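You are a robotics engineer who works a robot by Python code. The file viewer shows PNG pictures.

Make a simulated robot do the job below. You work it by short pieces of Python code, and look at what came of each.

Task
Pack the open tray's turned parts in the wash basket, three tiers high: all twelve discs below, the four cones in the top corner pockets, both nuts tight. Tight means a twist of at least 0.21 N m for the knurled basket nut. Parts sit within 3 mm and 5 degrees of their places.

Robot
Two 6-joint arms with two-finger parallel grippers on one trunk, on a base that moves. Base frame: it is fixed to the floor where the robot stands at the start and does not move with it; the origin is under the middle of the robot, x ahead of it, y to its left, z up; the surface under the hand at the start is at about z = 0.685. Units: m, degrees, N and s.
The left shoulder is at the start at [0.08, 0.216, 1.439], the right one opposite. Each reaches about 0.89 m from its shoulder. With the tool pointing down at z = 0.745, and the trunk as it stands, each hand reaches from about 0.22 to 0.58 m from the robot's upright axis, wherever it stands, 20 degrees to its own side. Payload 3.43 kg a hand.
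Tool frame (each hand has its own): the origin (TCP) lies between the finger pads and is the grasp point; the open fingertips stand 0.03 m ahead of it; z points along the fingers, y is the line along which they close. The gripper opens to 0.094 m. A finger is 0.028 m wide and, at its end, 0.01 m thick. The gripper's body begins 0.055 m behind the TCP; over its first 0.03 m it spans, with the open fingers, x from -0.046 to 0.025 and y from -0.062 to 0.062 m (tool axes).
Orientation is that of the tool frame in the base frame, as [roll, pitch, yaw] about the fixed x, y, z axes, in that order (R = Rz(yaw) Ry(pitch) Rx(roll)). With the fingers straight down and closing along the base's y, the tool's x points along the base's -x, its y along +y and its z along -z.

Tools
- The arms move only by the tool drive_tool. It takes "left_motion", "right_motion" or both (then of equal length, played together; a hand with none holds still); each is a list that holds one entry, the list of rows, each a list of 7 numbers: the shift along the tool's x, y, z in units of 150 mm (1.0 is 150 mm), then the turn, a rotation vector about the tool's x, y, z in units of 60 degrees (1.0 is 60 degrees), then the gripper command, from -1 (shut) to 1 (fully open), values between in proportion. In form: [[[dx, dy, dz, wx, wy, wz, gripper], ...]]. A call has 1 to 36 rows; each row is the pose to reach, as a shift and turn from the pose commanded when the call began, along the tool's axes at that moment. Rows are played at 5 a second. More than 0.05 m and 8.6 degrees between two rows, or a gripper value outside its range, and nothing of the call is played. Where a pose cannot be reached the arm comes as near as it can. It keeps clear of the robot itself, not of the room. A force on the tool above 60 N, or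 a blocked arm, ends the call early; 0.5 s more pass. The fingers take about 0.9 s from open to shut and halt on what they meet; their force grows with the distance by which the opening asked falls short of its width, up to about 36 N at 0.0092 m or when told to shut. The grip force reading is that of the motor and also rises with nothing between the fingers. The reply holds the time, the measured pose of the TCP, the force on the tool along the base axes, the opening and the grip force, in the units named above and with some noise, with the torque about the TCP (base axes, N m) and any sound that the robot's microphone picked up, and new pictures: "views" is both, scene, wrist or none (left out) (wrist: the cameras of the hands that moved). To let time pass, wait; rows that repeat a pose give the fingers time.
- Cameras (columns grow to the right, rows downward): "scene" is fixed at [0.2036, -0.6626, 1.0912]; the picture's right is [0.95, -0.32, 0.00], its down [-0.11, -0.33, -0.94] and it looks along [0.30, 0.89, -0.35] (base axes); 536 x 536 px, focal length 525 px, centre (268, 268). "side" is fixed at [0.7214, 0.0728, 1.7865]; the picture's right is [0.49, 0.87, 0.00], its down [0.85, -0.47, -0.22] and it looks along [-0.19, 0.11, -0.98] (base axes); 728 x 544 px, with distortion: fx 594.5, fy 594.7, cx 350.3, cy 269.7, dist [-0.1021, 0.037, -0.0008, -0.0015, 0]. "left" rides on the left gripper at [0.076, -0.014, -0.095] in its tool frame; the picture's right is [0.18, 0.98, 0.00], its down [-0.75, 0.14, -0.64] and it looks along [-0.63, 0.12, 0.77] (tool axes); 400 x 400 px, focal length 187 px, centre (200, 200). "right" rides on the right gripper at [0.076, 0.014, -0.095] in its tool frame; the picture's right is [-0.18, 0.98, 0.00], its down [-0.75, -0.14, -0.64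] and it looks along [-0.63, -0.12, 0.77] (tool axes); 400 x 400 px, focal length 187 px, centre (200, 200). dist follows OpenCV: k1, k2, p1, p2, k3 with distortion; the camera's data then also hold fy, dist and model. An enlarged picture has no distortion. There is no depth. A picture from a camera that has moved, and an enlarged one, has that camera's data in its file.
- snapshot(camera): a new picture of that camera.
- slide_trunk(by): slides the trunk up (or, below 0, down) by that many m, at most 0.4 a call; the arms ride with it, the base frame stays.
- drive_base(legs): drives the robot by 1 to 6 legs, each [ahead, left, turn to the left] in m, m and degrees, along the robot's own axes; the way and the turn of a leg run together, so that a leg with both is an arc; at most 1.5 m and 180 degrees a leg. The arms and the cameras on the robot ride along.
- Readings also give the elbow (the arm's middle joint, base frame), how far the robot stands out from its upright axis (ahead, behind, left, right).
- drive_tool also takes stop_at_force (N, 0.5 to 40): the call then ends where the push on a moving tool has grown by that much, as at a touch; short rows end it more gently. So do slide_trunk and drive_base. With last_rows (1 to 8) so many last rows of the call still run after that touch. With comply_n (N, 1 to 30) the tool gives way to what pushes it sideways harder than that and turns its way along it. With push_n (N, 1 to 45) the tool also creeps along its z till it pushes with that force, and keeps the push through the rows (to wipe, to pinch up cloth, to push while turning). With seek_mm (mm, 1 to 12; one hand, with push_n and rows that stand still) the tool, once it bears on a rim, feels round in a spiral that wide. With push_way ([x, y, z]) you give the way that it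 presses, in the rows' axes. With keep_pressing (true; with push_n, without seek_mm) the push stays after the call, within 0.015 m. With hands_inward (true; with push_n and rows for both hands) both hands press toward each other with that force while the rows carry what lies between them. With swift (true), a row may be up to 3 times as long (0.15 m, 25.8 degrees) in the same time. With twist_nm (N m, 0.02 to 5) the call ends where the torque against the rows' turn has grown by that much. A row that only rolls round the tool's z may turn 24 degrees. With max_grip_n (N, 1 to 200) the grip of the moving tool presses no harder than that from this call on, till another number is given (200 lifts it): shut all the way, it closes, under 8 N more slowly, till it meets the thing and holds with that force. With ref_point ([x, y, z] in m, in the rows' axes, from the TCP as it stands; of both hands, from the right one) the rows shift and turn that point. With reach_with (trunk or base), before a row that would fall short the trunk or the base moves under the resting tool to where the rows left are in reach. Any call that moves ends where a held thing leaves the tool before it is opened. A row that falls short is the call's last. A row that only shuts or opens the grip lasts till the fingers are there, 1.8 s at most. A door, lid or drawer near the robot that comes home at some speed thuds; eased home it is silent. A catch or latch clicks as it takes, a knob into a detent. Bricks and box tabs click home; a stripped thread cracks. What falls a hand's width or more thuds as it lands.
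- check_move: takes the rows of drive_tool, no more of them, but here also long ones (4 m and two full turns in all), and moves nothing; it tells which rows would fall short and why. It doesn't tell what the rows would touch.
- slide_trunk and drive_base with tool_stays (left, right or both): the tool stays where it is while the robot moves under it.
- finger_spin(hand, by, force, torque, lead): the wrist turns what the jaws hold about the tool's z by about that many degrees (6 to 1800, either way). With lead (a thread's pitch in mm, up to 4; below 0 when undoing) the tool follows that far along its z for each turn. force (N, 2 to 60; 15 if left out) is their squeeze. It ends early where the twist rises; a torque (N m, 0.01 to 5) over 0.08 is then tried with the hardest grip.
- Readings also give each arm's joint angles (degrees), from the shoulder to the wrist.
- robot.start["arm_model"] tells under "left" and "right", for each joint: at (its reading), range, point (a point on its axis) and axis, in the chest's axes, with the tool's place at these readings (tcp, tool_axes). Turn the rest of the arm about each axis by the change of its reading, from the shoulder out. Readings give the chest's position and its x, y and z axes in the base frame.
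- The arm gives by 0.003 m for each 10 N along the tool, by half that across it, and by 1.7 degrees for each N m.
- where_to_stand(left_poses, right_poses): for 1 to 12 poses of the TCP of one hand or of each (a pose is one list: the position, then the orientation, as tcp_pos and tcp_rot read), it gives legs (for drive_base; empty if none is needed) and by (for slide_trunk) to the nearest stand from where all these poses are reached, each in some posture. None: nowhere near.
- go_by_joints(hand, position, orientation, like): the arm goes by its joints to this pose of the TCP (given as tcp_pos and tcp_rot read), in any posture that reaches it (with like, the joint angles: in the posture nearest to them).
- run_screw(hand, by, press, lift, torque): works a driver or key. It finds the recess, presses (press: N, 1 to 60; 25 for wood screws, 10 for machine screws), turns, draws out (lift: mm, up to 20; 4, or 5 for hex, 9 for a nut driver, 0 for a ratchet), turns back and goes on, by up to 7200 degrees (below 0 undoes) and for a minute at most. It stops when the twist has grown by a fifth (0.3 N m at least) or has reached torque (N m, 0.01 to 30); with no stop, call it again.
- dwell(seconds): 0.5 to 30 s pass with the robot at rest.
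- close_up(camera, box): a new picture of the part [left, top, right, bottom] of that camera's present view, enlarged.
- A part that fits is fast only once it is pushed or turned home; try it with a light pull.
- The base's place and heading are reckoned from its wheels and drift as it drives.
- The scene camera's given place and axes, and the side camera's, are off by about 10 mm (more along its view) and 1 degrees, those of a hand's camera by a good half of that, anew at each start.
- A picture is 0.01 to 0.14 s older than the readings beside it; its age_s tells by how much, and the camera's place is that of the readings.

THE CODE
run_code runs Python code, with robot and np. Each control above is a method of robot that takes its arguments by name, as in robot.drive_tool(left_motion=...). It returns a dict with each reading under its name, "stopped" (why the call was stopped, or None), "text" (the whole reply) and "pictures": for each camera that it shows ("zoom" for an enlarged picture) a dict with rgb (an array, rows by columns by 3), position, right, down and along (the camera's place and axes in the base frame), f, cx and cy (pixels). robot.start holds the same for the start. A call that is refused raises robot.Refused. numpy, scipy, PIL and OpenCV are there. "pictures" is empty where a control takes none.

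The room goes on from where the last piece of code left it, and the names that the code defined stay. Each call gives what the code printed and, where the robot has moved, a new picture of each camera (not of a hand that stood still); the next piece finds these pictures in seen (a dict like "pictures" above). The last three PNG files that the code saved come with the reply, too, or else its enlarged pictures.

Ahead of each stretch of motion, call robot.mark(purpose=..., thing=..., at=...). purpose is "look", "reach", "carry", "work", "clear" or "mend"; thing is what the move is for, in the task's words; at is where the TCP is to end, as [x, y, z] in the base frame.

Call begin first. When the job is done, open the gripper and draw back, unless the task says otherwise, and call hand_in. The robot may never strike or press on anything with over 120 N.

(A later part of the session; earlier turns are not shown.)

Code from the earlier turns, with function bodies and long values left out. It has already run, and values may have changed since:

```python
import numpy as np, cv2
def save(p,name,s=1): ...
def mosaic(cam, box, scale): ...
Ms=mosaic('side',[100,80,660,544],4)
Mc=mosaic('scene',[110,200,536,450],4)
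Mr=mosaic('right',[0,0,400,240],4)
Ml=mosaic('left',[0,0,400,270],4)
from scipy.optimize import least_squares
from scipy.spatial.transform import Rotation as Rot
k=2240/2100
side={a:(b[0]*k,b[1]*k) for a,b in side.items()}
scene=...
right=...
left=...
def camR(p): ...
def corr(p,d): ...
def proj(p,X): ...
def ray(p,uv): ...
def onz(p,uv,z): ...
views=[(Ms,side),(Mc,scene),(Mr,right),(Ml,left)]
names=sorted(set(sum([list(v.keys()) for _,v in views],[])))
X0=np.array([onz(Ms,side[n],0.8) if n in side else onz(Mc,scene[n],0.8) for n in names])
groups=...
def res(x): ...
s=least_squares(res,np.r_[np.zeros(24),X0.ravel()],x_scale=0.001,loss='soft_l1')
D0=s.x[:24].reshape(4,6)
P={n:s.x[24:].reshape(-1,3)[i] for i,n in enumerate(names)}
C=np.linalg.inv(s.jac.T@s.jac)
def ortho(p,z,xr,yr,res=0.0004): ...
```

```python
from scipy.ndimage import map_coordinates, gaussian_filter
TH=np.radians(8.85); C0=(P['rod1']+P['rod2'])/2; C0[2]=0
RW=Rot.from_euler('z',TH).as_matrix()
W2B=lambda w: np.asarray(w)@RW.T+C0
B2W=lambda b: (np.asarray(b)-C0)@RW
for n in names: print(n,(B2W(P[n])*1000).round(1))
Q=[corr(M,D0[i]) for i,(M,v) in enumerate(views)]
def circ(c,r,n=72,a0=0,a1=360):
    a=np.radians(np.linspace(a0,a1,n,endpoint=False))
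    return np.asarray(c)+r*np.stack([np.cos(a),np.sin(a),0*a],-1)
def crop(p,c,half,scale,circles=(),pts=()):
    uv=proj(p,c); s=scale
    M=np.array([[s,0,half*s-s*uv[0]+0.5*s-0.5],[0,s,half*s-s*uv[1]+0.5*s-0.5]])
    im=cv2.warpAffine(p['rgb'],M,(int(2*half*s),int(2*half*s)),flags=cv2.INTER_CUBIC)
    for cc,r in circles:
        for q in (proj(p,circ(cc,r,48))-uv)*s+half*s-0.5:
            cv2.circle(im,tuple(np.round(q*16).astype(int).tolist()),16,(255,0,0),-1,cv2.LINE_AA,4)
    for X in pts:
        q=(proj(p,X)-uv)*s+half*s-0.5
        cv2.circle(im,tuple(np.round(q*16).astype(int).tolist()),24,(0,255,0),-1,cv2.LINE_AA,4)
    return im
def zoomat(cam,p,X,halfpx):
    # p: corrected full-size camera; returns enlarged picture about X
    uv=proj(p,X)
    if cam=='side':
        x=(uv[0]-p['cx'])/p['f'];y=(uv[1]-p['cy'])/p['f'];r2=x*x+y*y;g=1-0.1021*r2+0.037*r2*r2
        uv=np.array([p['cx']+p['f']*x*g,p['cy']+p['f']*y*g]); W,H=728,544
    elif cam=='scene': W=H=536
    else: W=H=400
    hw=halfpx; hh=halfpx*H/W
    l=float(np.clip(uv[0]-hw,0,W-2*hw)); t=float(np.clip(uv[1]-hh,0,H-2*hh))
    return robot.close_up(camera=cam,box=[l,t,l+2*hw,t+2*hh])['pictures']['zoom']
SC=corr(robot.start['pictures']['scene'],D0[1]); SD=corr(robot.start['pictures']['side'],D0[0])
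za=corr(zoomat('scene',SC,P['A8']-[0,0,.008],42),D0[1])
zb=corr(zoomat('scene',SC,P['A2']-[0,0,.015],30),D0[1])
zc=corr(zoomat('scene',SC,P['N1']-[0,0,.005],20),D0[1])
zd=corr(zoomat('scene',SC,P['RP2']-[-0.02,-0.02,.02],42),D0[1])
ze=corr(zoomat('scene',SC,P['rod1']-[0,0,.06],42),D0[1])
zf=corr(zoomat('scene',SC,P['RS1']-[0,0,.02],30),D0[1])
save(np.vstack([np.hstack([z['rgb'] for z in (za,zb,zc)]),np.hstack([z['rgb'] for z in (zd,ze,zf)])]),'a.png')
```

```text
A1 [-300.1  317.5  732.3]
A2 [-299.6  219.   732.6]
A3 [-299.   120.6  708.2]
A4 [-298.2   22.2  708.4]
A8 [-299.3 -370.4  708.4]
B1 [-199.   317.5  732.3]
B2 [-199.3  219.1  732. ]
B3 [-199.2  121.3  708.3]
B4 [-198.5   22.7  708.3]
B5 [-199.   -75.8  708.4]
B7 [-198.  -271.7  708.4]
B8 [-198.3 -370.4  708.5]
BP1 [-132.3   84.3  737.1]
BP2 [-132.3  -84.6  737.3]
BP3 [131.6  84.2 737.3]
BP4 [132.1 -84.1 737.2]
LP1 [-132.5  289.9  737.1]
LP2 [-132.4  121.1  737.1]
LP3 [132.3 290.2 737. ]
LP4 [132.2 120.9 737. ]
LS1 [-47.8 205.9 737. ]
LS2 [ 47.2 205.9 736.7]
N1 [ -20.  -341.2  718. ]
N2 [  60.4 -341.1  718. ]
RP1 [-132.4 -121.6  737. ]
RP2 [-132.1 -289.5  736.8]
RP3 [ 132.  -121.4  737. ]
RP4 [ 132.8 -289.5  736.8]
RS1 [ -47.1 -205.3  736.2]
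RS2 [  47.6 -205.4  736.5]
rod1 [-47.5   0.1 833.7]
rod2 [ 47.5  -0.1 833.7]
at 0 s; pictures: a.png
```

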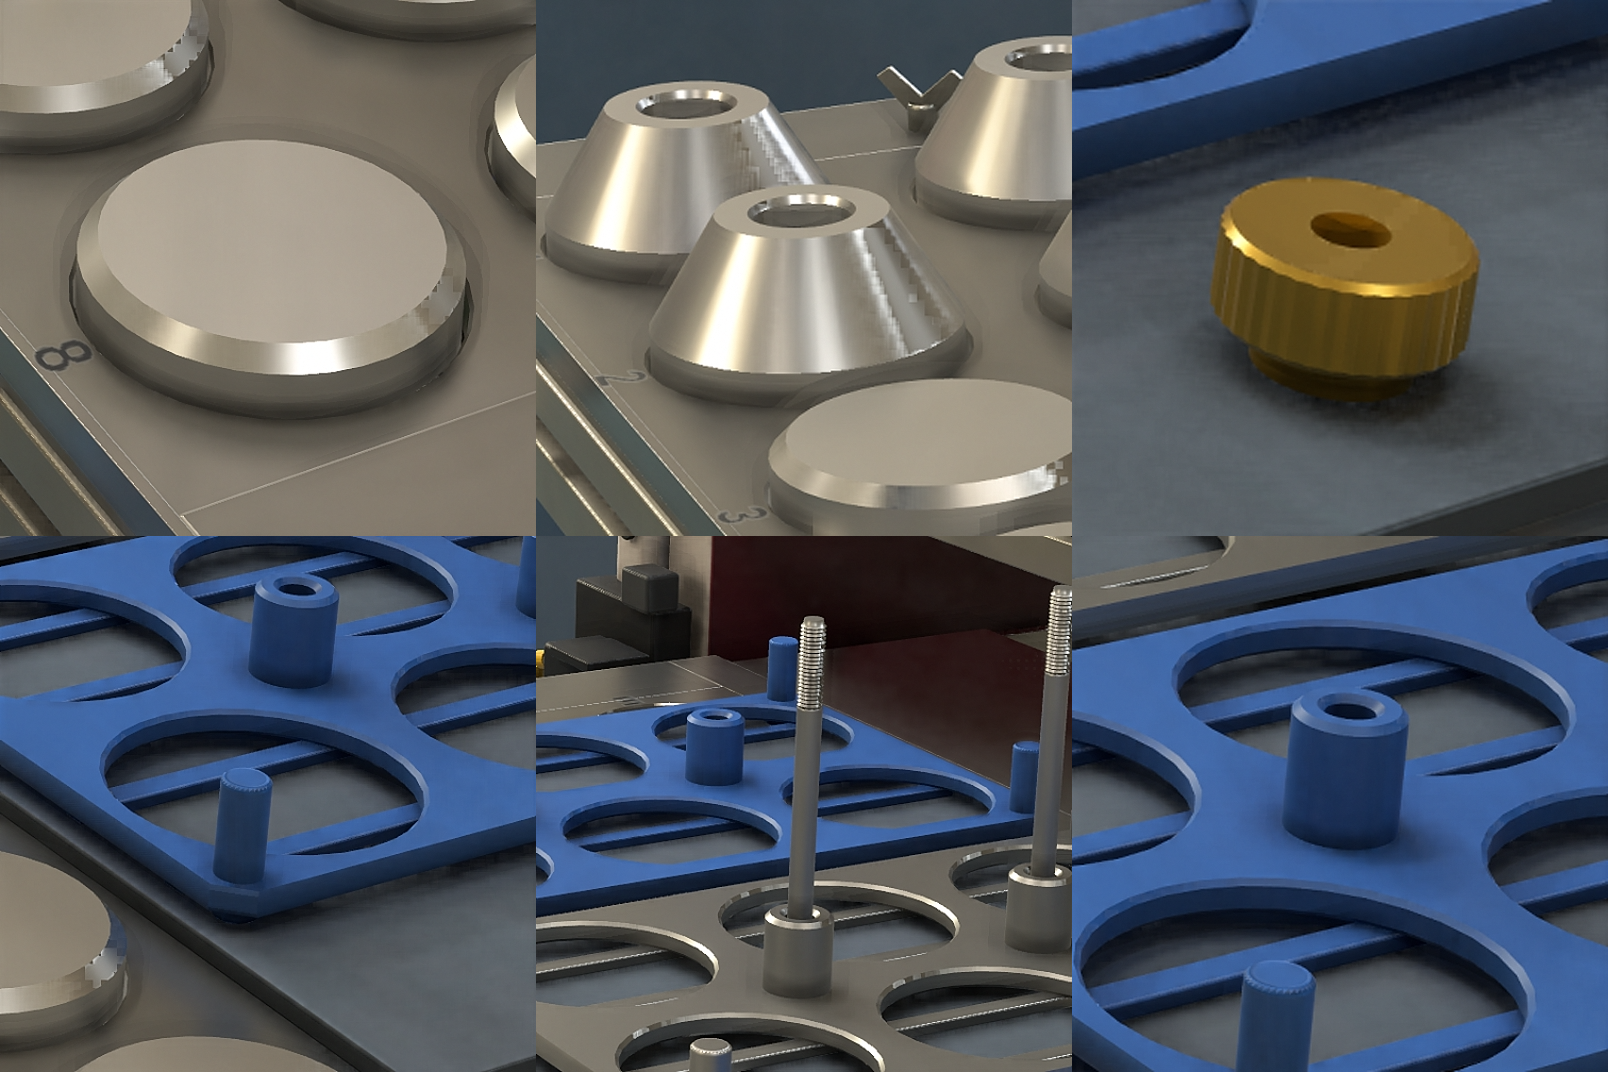

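```python
def rad(p,X,uv):
    d=ray(p,uv); h=d[:2]/np.linalg.norm(d[:2]); e=X[:2]-p['position'][:2]
    t=e@h; z=p['position'][2]+d[2]/np.linalg.norm(d[:2])*t
    return round(abs(h[0]*e[1]-h[1]*e[0])*1000,1),round(z*1000,1)
def znear(p,X,uv,r):
    d=ray(p,uv); h=d[:2]/np.linalg.norm(d[:2]); e=X[:2]-p['position'][:2]
    t=e@h; off=h[0]*e[1]-h[1]*e[0]; t-=np.sqrt(max(r*r-off*off,0))
    return round((p['position'][2]+d[2]/np.linalg.norm(d[:2])*t)*1000,1)
print('disc top',rad(za,P['A8'],(98,234)),rad(za,P['A8'],(447,245)),'outer',rad(za,P['A8'],(77,255)),rad(za,P['A8'],(467,275)),'pocket',rad(za,P['A8'],(69,295)),rad(za,P['A8'],(472,310)))
print(znear(za,P['A8'],(290,343),.035),znear(za,P['A8'],(290,375),.039),znear(za,P['A8'],(290,413),.040))
o=536
print('cone top',rad(zb,P['A2'],(712-o,211)),rad(zb,P['A2'],(890-o,211)),'outer',rad(zb,P['A2'],(649-o,328)),rad(zb,P['A2'],(969-o,325)))
print(znear(zb,P['A2'],(800-o,238),.022),znear(zb,P['A2'],(800-o,374),.039),znear(zb,P['A2'],(800-o,402),.040))
o=1072
print('nut',rad(zc,P['N1'],(1214-o,260)),rad(zc,P['N1'],(1478-o,285)),'hole',rad(zc,P['N1'],(1312-o,225)),rad(zc,P['N1'],(1392-o,233)),'collar',rad(zc,P['N1'],(1248-o,355)))
print([znear(zc,P['N1'],(1345-o,y),r) for y,r in[(284,.0135),(297,.015),(371,.015),(401,.010)]])
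print('sleeve',rad(zf,P['RS1'],(1287-o,770-536)),rad(zf,P['RS1'],(1404-o,780-536)),'hole',rad(zf,P['RS1'],(1328-o,707-536)),rad(zf,P['RS1'],(1377-o,712-536)))
print([znear(zf,P['RS1'],(1345-o,y-536),r) for y,r in[(727,.0095),(738,.0115),(848,.0115)]])
o=536
print('rod',rad(ze,P['rod1'],(795-o,780-536)),rad(ze,P['rod1'],(818-o,782-536)),[znear(ze,P['rod1'],(808-o,y-536),r) for y,r in[(624,.003),(712,.004),(931,.0115),(997,.0115)]])
print('post',rad(zd,P['RP2'],(218,830-536)),rad(zd,P['RP2'],(268,833-536)),[znear(zd,P['RP2'],(240,y-536),r) for y,r in[(795,.006),(884,.006),(896,.011),(915,.011),(924,.007)]])
# cabinet front, seen in side and scene
for nm,uv in [('mat corner',(455,1140)),('tray front',(140,880)),('tray front',(1300,20))]:
    print(nm,B2W(onz(Q[0],np.array(uv)*k,0.70)))
print('mat z', [B2W(onz(Q[1],(1178,724),z)) for z in (0.695,0.70,0.705)],[B2W(onz(Q[0],np.array((456,1142))*k,z)) for z in (0.695,0.70,0.705)])
zz=robot.close_up(camera='side',box=[430,140,728,400])
zz=robot.close_up(camera='scene',box=[270,0,400,160])
zz=robot.close_up(camera='scene',box=[150,50,270,170])
```

```text
disc top (np.float64(33.6), np.float64(707.0)) (np.float64(34.6), np.float64(709.9)) outer (np.float64(37.6), np.float64(702.2)) (np.float64(38.8), np.float64(703.8)) pocket (np.float64(39.0), np.float64(692.9)) (np.float64(40.2), np.float64(696.0))
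708.4 704.2 696.6
cone top (np.float64(21.0), np.float64(733.4)) (np.float64(21.4), np.float64(731.1)) outer (np.float64(37.8), np.float64(704.7)) (np.float64(39.1), np.float64(700.9))
732.5 704.2 697.5
nut (np.float64(13.6), np.float64(711.3)) (np.float64(14.7), np.float64(714.1)) hole (np.float64(3.7), np.float64(717.7)) (np.float64(4.9), np.float64(718.5)) collar (np.float64(8.5), np.float64(700.0))
[np.float64(717.7), np.float64(716.9), np.float64(707.7), np.float64(701.4)]
sleeve (np.float64(10.5), np.float64(722.2)) (np.float64(11.4), np.float64(722.8)) hole (np.float64(4.0), np.float64(736.1)) (np.float64(5.2), np.float64(736.2))
[np.float64(736.4), np.float64(735.0), np.float64(712.3)]
rod (np.float64(3.3), np.float64(781.5)) (np.float64(4.0), np.float64(781.1)) [np.float64(832.6), np.float64(804.9), np.float64(735.4), np.float64(713.0)]
post (np.float64(4.9), np.float64(722.2)) (np.float64(6.7), np.float64(722.9)) [np.float64(734.9), np.float64(711.7), np.float64(711.2), np.float64(706.2), np.float64(701.6)]
mat corner [-0.1444 -0.3693  0.7   ]
tray front [-0.3443 -0.4198  0.7   ]
tray front [-0.3504  0.3347  0.7   ]
mat z [array([-0.1379, -0.3641,  0.695 ]), array([-0.1439, -0.3701,  0.7   ]), array([-0.1498, -0.3762,  0.705 ])] [array([-0.1441, -0.3703,  0.695 ]), array([-0.1433, -0.3695,  0.7   ]), array([-0.1426, -0.3687,  0.705 ])]
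at 0 s; pictures: 079_zoom.png, 080_zoom.png, 081_zoom.png
```

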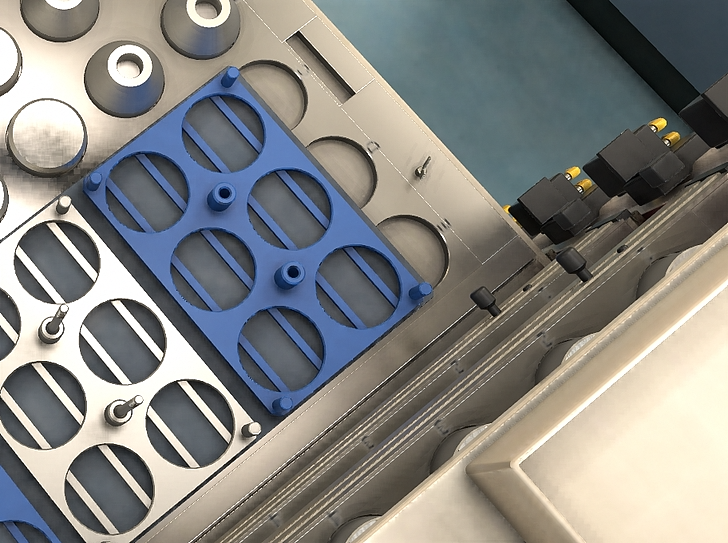

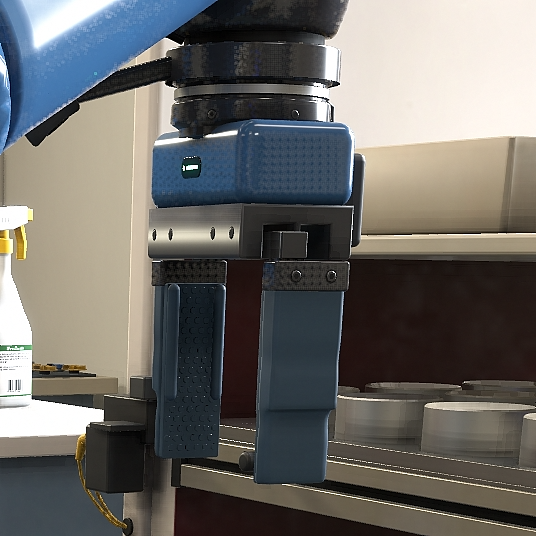

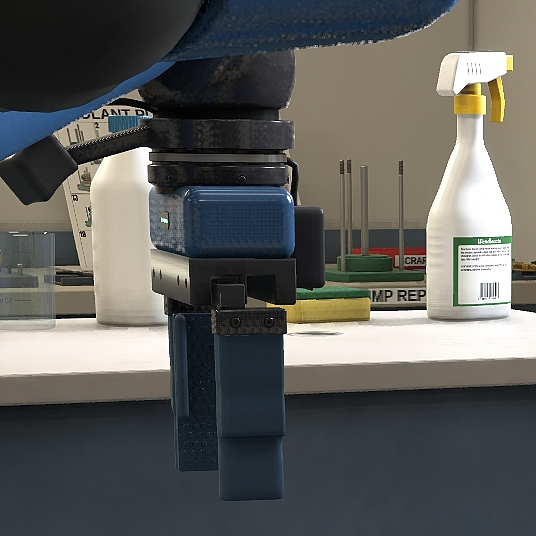

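```python
def plane(p,a,b):
    n=np.cross(ray(p,a),ray(p,b)); return n/np.linalg.norm(n),p['position']
for nm,a in [('rail low',(1100,1490)),('rail low',(1900,845)),('top',(1500,1445)),('top',(2000,1040)),('knob',(1985,760))]:
    print(nm,[(B2W(onz(Q[0],np.array(a)*k,z))*1000).round() for z in (0.78,0.82,0.95,1.1)])
for nm,a in [('rail low bottom',(1300,165)),('rail low bottom',(1650,262)),('rail top',(1300,70))]:
    d=ray(Q[1],a)@RW; o=B2W(Q[1]['position'])
    print(nm,[((o+d*(u-o[0])/d[0])*1000).round() for u in (0.18,0.2,0.22)])
d=ray(SC,(450,75))@RW; o=B2W(SC['position']);print('top',[((o+d*(u-o[0])/d[0])*1000).round() for u in (0.18,0.2,0.22)])
# stays
sd={'fl':((483,95),(400,0)),'fr':((262,645),(195,565)),'x':((640,500),(400,0)),'y':((460,330),(175,0))}
sc={'s1':((140,530),(0,195)),'s2':((42,536),(0,425))}
for a,(p1,p2) in sd.items():
  for b,(q1,q2) in sc.items():
    n1,o1=plane(Q[0],np.array(p1)*k,np.array(p2)*k); n2,o2=plane(SC,q1,q2)
    print(a,b,[np.linalg.solve(np.array([n1,n2,[0,0,1]]),[n1@o1,n2@o2,z]).round(3) for z in (0.3,0.68,1.0)])
save(robot.start['pictures']['side'],'a.png',2)
```

```text
rail low [array([ 162., -222.,  780.]), array([ 157., -221.,  820.]), array([ 139., -218.,  950.]), array([ 119., -215., 1100.])]
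rail low [array([167., 246., 780.]), array([162., 228., 820.]), array([144., 171., 950.]), array([ 123.,  106., 1100.])]
top [array([254., -73., 780.]), array([245., -78., 820.]), array([216., -94., 950.]), array([ 182., -112., 1100.])]
top [array([260., 220., 780.]), array([251., 203., 820.]), array([221., 150., 950.]), array([ 187.,   88., 1100.])]
knob [array([162., 304., 780.]), array([157., 284., 820.]), array([140., 220., 950.]), array([ 120.,  146., 1100.])]
rail low bottom [array([180., -84., 783.]), array([200., -65., 775.]), array([220., -46., 767.])]
rail low bottom [array([ 180., -289.,  795.]), array([ 200., -275.,  787.]), array([ 220., -261.,  780.])]
rail top [array([180., -76., 831.]), array([200., -57., 824.]), array([220., -37., 818.])]
top [array([ 180.,  -70., 1104.]), array([ 200.,  -51., 1104.]), array([ 220.,  -31., 1105.])]
fl s1 [array([0.202, 0.228, 0.3  ]), array([0.131, 0.149, 0.68 ]), array([0.072, 0.083, 1.   ])]
fl s2 [array([0.042, 0.197, 0.3  ]), array([0.012, 0.126, 0.68 ]), array([-0.013,  0.066,  1.   ])]
fr s1 [array([ 0.27 , -0.134,  0.3  ]), array([ 0.183, -0.125,  0.68 ]), array([ 0.11 , -0.117,  1.   ])]
fr s2 [array([ 0.149, -0.161,  0.3  ]), array([ 0.093, -0.145,  0.68 ]), array([ 0.046, -0.131,  1.   ])]
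x s1 [array([0.223, 0.118, 0.3  ]), array([0.137, 0.118, 0.68 ]), array([0.065, 0.118, 1.   ])]
x s2 [array([0.063, 0.126, 0.3  ]), array([0.012, 0.125, 0.68 ]), array([-0.03 ,  0.123,  1.   ])]
y s1 [array([0.225, 0.107, 0.3  ]), array([0.149, 0.058, 0.68 ]), array([0.085, 0.016, 1.   ])]
y s2 [array([0.078, 0.077, 0.3  ]), array([0.039, 0.035, 0.68 ]), array([ 0.007, -0.   ,  1.   ])]
at 0 s; pictures: a.png
```

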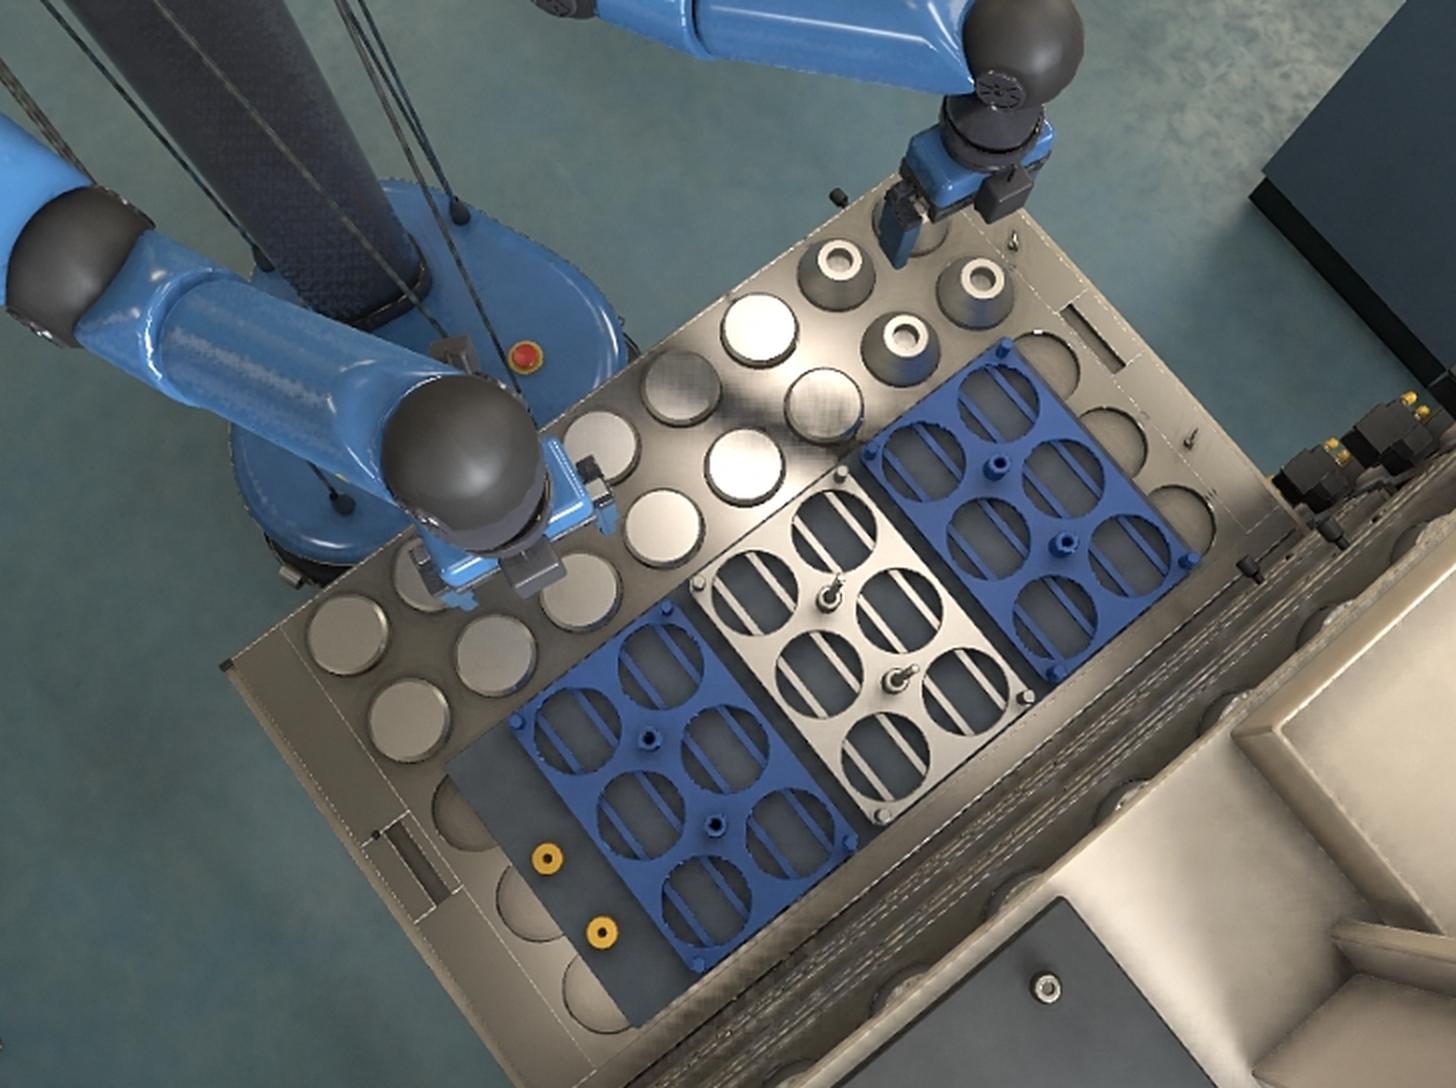

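```python
import time
L1=np.hypot(0.1098,0.3474); L2=np.hypot(0.3108,0.0751)
a1_0=np.degrees(np.arctan2(0.1098,0.3474))-11.7; a2_0=np.degrees(np.arctan2(0.3108,-0.0751))-110.21
def ik2(h,dz):
    d=np.hypot(h,dz)
    if d>L1+L2-1e-4: return None
    b=np.degrees(np.arctan2(h,dz)); 
    A=np.degrees(np.arccos((L1*L1+d*d-L2*L2)/(2*L1*d))); B=np.degrees(np.arccos((L2*L2+d*d-L1*L1)/(2*L2*d)))
    q1=b-A-a1_0; s=b+B-a2_0
    return q1,s-q1,s
def zsrange(hand,w,ua,va):
    sh=np.array([ua+0.08,va+(0.2155 if hand=='L' else -0.2155)])
    h=np.linalg.norm(np.array(w[:2])-sh); ok=[]
    for zs in np.arange(1.0,1.51,0.005):
        q=ik2(h,zs-w[2]-0.205)
        if q and -64<q[0] and 22<q[1]<145 and q[2]<114: ok.append(zs)
    return (round(h,3),round(min(ok),3),round(max(ok),3)) if ok else None
for ua,va in [(-0.56,0),(-0.55,-0.02)]:
    print(ua,va)
    for nm,h,w in [('A3 up','L',(-.299,.121,.76)),('A5 up','L',(-.299,-.076,.76)),('A2 up','L',(-.299,.219,.76)),('mid1','L',(-.15,.1,.785)),('far1','L',(.095,.0475,.746)),('far1','R',(.095,-.0475,.746)),('near1 up','L',(-.095,.0475,.785)),('mid2','L',(-.16,.1,.822)),('far2','L',(.095,.0475,.782)),('far2','R',(.095,-.0475,.782)),('mid3','L',(-.16,.1,.858)),('near3 up','L',(-.095,.0475,.858)),('far3','L',(.095,.0475,.819)),('far3R','L',(.095,-.0475,.819)),('tier pick','R',(-.0475,-.205,.75)),('tier up','R',(-.0475,-.15,.895)),('tier over','R',(-.0475,0,.895)),('tier pick far','R',(.0475,-.205,.75)),('tier up far','R',(.0475,-.15,.895)),('tier over far','R',(.0475,0,.895)),('tier down far','R',(.0475,0,.79)),('nut','R',(.06,-.341,.738)),('nut up','R',(-.0475,0,.885)),('nut far','R',(.0475,0,.848))]:
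        print('  ',nm,h,zsrange(h,w,ua,va))
def pose(w,yaw=0): return [float(x) for x in W2B(w)]+[180.,0.,float(-180+8.85+yaw)]
print(robot.where_to_stand(left_poses=[pose((-.299,.121,.73)),pose((-.299,-.076,.76)),pose((.095,.0475,.746)),pose((-.15,.1,.785))],right_poses=[pose((-.299,-.37,.73)),pose((-.299,-.174,.76)),pose((.095,-.0475,.746)),pose((-.15,-.1,.785))]))
```

```text
-0.56 0
   A3 up L (np.float64(0.204), np.float64(1.22), np.float64(1.505))
   A5 up L (np.float64(0.343), np.float64(1.235), np.float64(1.505))
   A2 up L (np.float64(0.181), np.float64(1.215), np.float64(1.505))
   mid1 L (np.float64(0.35), np.float64(1.26), np.float64(1.505))
   far1 L (np.float64(0.599), np.float64(1.075), np.float64(1.275))
   far1 R (np.float64(0.599), np.float64(1.075), np.float64(1.275))
   near1 up L (np.float64(0.42), np.float64(1.245), np.float64(1.505))
   mid2 L (np.float64(0.34), np.float64(1.295), np.float64(1.505))
   far2 L (np.float64(0.599), np.float64(1.11), np.float64(1.31))
   far2 R (np.float64(0.599), np.float64(1.11), np.float64(1.31))
   mid3 L (np.float64(0.34), np.float64(1.335), np.float64(1.505))
   near3 up L (np.float64(0.42), np.float64(1.315), np.float64(1.505))
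   far3 L (np.float64(0.599), np.float64(1.145), np.float64(1.345))
   far3R L (np.float64(0.632), np.float64(1.09), np.float64(1.275))
   tier pick R (np.float64(0.433), np.float64(1.205), np.float64(1.48))
   tier up R (np.float64(0.437), np.float64(1.345), np.float64(1.505))
   tier over R (np.float64(0.483), np.float64(1.325), np.float64(1.505))
   tier pick far R (np.float64(0.528), np.float64(1.15), np.float64(1.385))
   tier up far R (np.float64(0.532), np.float64(1.29), np.float64(1.505))
   tier over far R (np.float64(0.57), np.float64(1.255), np.float64(1.47))
   tier down far R (np.float64(0.57), np.float64(1.15), np.float64(1.365))
   nut R (np.float64(0.554), np.float64(1.115), np.float64(1.335))
   nut up R (np.float64(0.483), np.float64(1.315), np.float64(1.505))
   nut far R (np.float64(0.57), np.float64(1.21), np.float64(1.425))
-0.55 -0.02
   A3 up L (np.float64(0.187), np.float64(1.215), np.float64(1.505))
   A5 up L (np.float64(0.321), np.float64(1.235), np.float64(1.505))
   A2 up L (np.float64(0.173), np.float64(1.21), np.float64(1.505))
   mid1 L (np.float64(0.334), np.float64(1.26), np.float64(1.505))
   far1 L (np.float64(0.584), np.float64(1.09), np.float64(1.3))
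   far1 R (np.float64(0.595), np.float64(1.08), np.float64(1.28))
   near1 up L (np.float64(0.403), np.float64(1.25), np.float64(1.505))
   mid2 L (np.float64(0.324), np.float64(1.3), np.float64(1.505))
   far2 L (np.float64(0.584), np.float64(1.13), np.float64(1.335))
   far2 R (np.float64(0.595), np.float64(1.115), np.float64(1.315))
   mid3 L (np.float64(0.324), np.float64(1.335), np.float64(1.505))
   near3 up L (np.float64(0.403), np.float64(1.32), np.float64(1.505))
   far3 L (np.float64(0.584), np.float64(1.165), np.float64(1.375))
   far3R L (np.float64(0.615), np.float64(1.125), np.float64(1.315))
   tier pick R (np.float64(0.424), np.float64(1.205), np.float64(1.485))
   tier up R (np.float64(0.431), np.float64(1.35), np.float64(1.505))
   tier over R (np.float64(0.484), np.float64(1.325), np.float64(1.505))
   tier pick far R (np.float64(0.518), np.float64(1.155), np.float64(1.395))
   tier up far R (np.float64(0.525), np.float64(1.3), np.float64(1.505))
   tier over far R (np.float64(0.569), np.float64(1.26), np.float64(1.475))
   tier down far R (np.float64(0.569), np.float64(1.155), np.float64(1.37))
   nut R (np.float64(0.54), np.float64(1.13), np.float64(1.355))
   nut up R (np.float64(0.484), np.float64(1.315), np.float64(1.505))
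   nut far R (np.float64(0.569), np.float64(1.21), np.float64(1.425))
{'stopped': None, 'text': 'legs: None\nby: None', 'legs': None, 'by': None, 'pictures': {}}
at 0 s; pictures: scene, side
```

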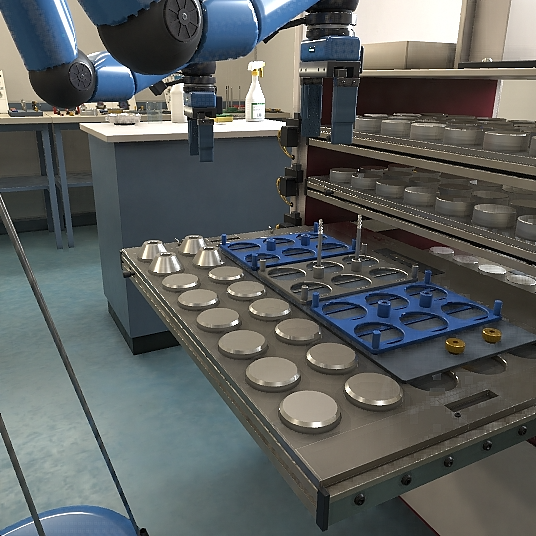

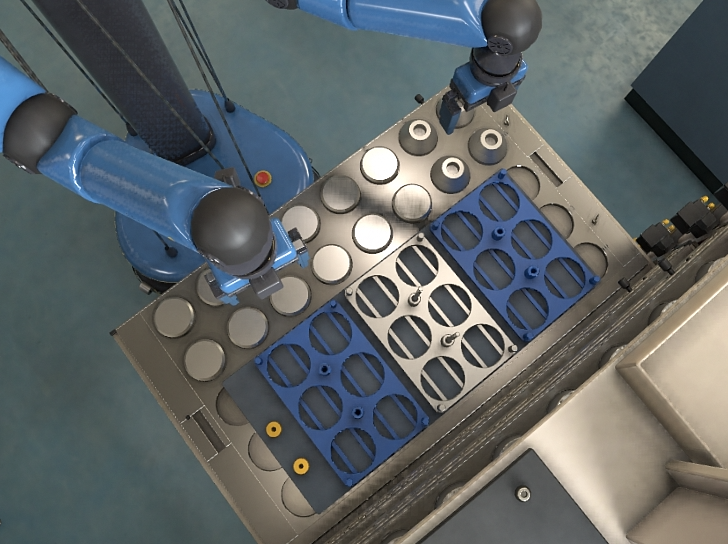

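```python
z1=robot.close_up(camera='side',box=[0,0,400,330])['pictures']['zoom']
z2=robot.close_up(camera='scene',box=[0,180,356,536])['pictures']['zoom']
for ps in ([pose((.095,.0475,.746))],[pose((-.299,.121,.73)),pose((.095,.0475,.746))],[pose((-.299,.121,.73)),pose((-.299,.022,.76)),pose((.095,.0475,.746)),pose((-.15,.1,.785))]):
    r=robot.where_to_stand(left_poses=ps);print(r['text'])
for z in (0.15,0.2,0.25,0.3):
    print(z,[onz(Q[0],np.array(a)*k,z).round(3) for a in [(483,95),(262,645),(105,180),(608,365)]],onz(SC,(143,533),z))
```

```text
legs: [[0.15, 0.075, 0.0]]
by: -0.3
legs: [[0.15, 0.225, 0.0], [0.0, 0.0, -30.0]]
by: -0.2
legs: [[0.225, -0.225, 0.0]]
by: -0.2
0.15 [array([-0.224,  0.17 ,  0.15 ]), array([ 0.104, -0.182,  0.15 ]), array([-0.305, -0.127,  0.15 ]), array([0.031, 0.153, 0.15 ])] [0.2303 0.2723 0.15  ]
0.2 [array([-0.195,  0.167,  0.2  ]), array([ 0.123, -0.174,  0.2  ]), array([-0.273, -0.121,  0.2  ]), array([0.052, 0.15 , 0.2  ])] [0.2283 0.2229 0.2   ]
0.25 [array([-0.166,  0.164,  0.25 ]), array([ 0.142, -0.166,  0.25 ]), array([-0.242, -0.115,  0.25 ]), array([0.073, 0.148, 0.25 ])] [0.2263 0.1734 0.25  ]
0.3 [array([-0.137,  0.161,  0.3  ]), array([ 0.161, -0.158,  0.3  ]), array([-0.211, -0.109,  0.3  ]), array([0.094, 0.146, 0.3  ])] [0.2243 0.124  0.3   ]
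at 0 s; pictures: scene, side, 084_zoom.png, 085_zoom.png
```

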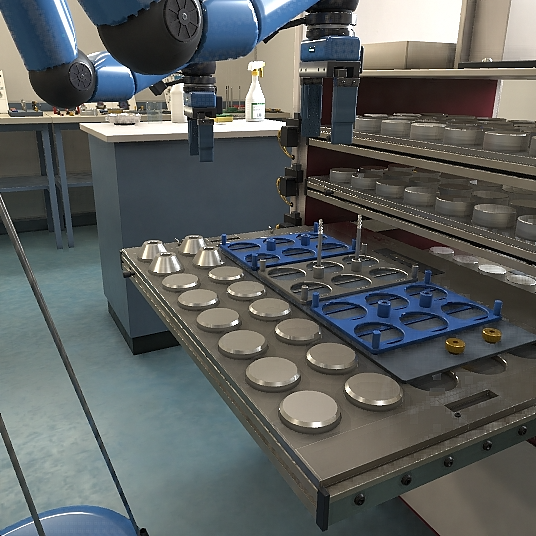

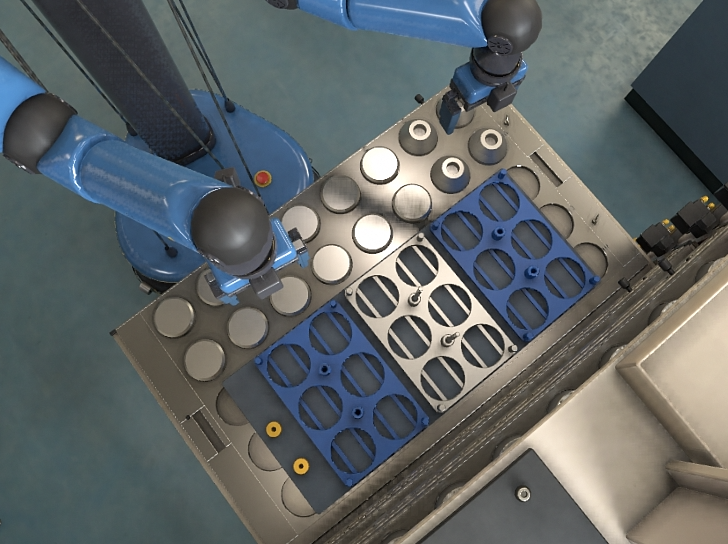

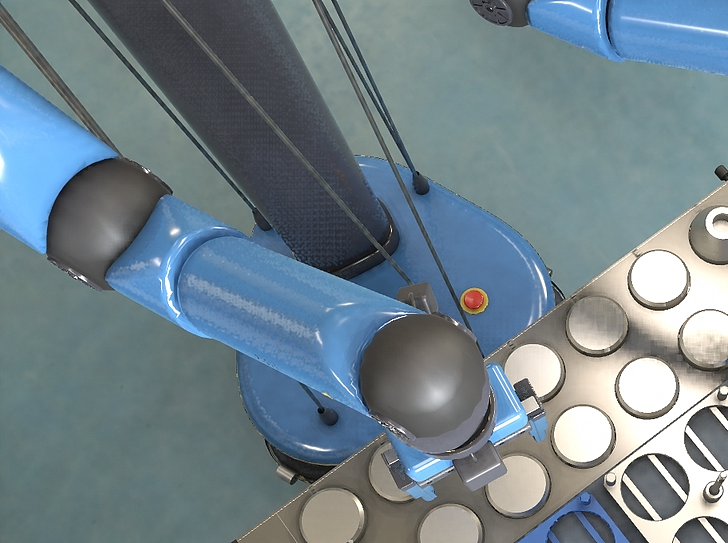

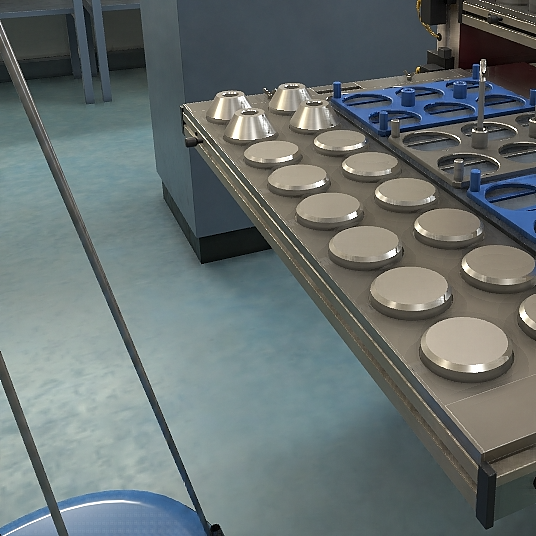

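```python
tgt=W2B([-0.545,-0.015,0])[:2]-np.array([0.0014,0.0013])
th=np.radians(8.85)
v=Rot.from_euler('z',-th/2).as_matrix()[:2,:2]@tgt/(np.sin(th/2)/(th/2))
print(tgt,v)
robot.mark(purpose='reach',thing='discs in the open tray',at=[float(x) for x in W2B([-0.125,0.445,0.961])])
r=robot.drive_base(legs=[[float(v[0]),float(v[1]),8.85]])
print(r['text'])
```

```text
[0.1282 0.1675] [0.1409 0.1572]
time: 2.4
left_tcp_pos: [0.4816, 0.6807, 0.9608]
left_tcp_rot: [-179.9, -0.1, -171.4]
left_force: [-0.4, 0.0, 0.9]
left_ft_torque: [-0.01, -0.01, 0.01]
left_width: 0.0939
left_grip_force: 0.0
left_joint angles: [35.4, 11.7, 0.0, 98.5, 0.0, -110.2, -35.4]
left_elbow: [0.2583, 0.462, 1.091]
right_tcp_pos: [0.6372, 0.2909, 1.0377]
right_tcp_rot: [179.9, 0.2, -171.5]
right_force: [0.7, 0.2, -0.5]
right_ft_torque: [-0.01, -0.01, -0.01]
right_width: 0.0942
right_grip_force: 0.1
right_joint angles: [-31.3, 29.5, 0.0, 85.9, 0.0, -115.2, 31.2]
right_elbow: [0.4018, 0.0959, 1.1419]
trunk travel left (down, up): [-0.77, 0.07]
robot x, y, heading: [0.1247, 0.1618, 8.6]
stands out: [0.573, 0.399, 0.522, 0.365]
chest position: [0.1326, 0.1635, 1.4381]
chest axes: [[0.989, 0.1479, -0.0011], [-0.1479, 0.989, -0.0012], [0.0009, 0.0013, 1.0]]
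at 2 s; pictures: scene, right, left, side
```

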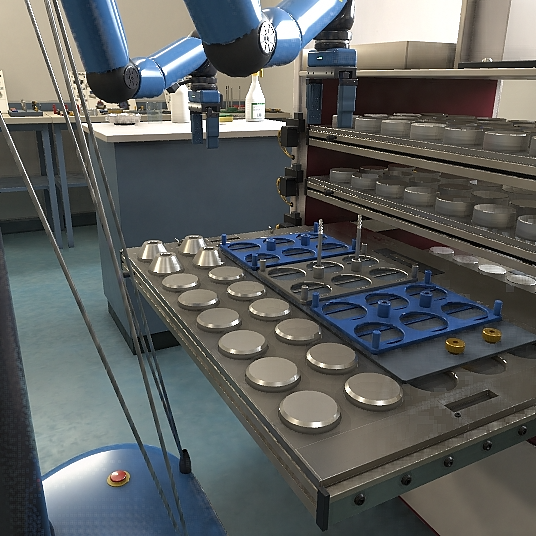

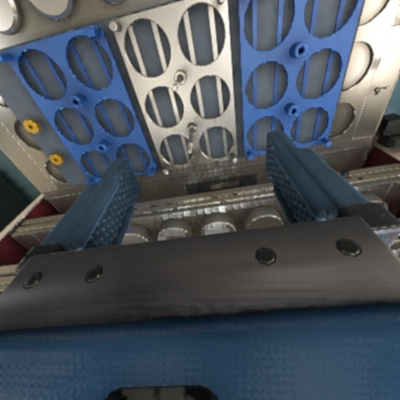

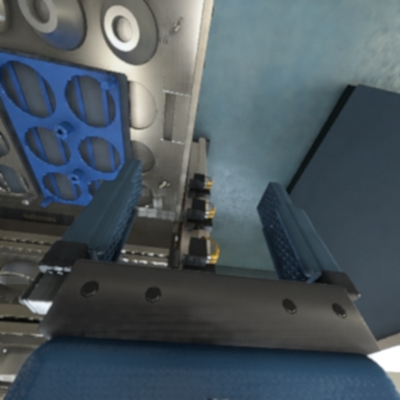

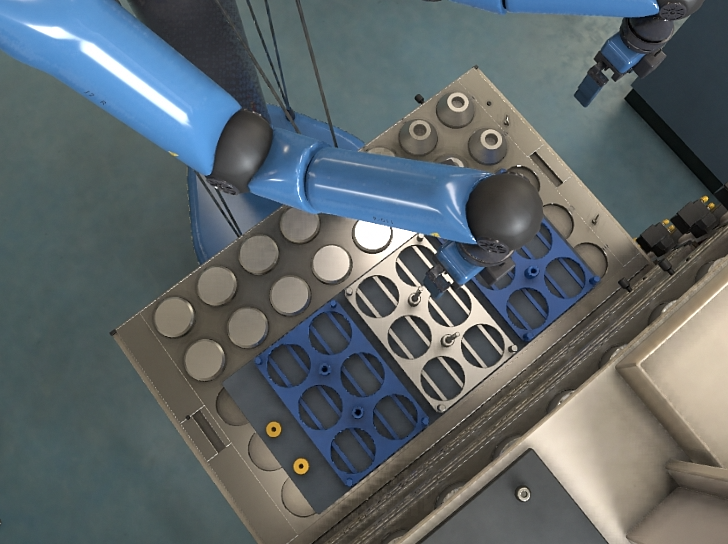

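```python
r=robot.snapshot(camera='right'); print(r.keys()); print(r['text']); print({a:b for a,b in r['pictures']['right'].items() if a!='rgb'})
print({a:b for a,b in seen['right'].items() if a!='rgb'})
Mr1=mosaic('right',[0,0,400,200],4)
Ml1=mosaic('left',[0,0,300,220],4)
for M in (Mr1,Ml1): print({a:b for a,b in M.items() if a!='rgb'})
save(Mr1,'mr.png');save(Ml1,'ml.png')
```

```text
dict_keys(['stopped', 'text', 'taken', 'pictures'])
taken
{'position': array([0.5599, 0.2945, 1.1323]), 'right': array([ 0.0344,  0.9995, -0.0007]), 'down': array([ 0.7646, -0.0259,  0.6441]), 'along': array([ 0.6436, -0.0226, -0.765 ]), 'f': 186.7, 'cx': 200.0, 'cy': 200.0, 'age_s': 0.023}
{'position': array([0.5599, 0.2945, 1.1323]), 'right': array([ 0.0344,  0.9995, -0.0007]), 'down': array([ 0.7646, -0.0259,  0.6441]), 'along': array([ 0.6436, -0.0226, -0.765 ]), 'f': 186.7, 'cx': 200.0, 'cy': 200.0, 'age_s': 0.023}
{'position': array([0.5599, 0.2945, 1.1323]), 'right': array([ 0.0344,  0.9995, -0.0007]), 'down': array([ 0.7646, -0.0259,  0.6441]), 'along': array([ 0.6436, -0.0226, -0.765 ]), 'f': 746.8, 'cx': 800.0, 'cy': 800.0}
{'position': array([0.4071, 0.6554, 1.0548]), 'right': array([-0.3271,  0.945 , -0.0004]), 'down': array([0.7247, 0.2512, 0.6417]), 'along': array([ 0.6064,  0.2096, -0.7671]), 'f': 746.8, 'cx': 800.0, 'cy': 800.0}
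at 2 s; pictures: mr.png, ml.png
```

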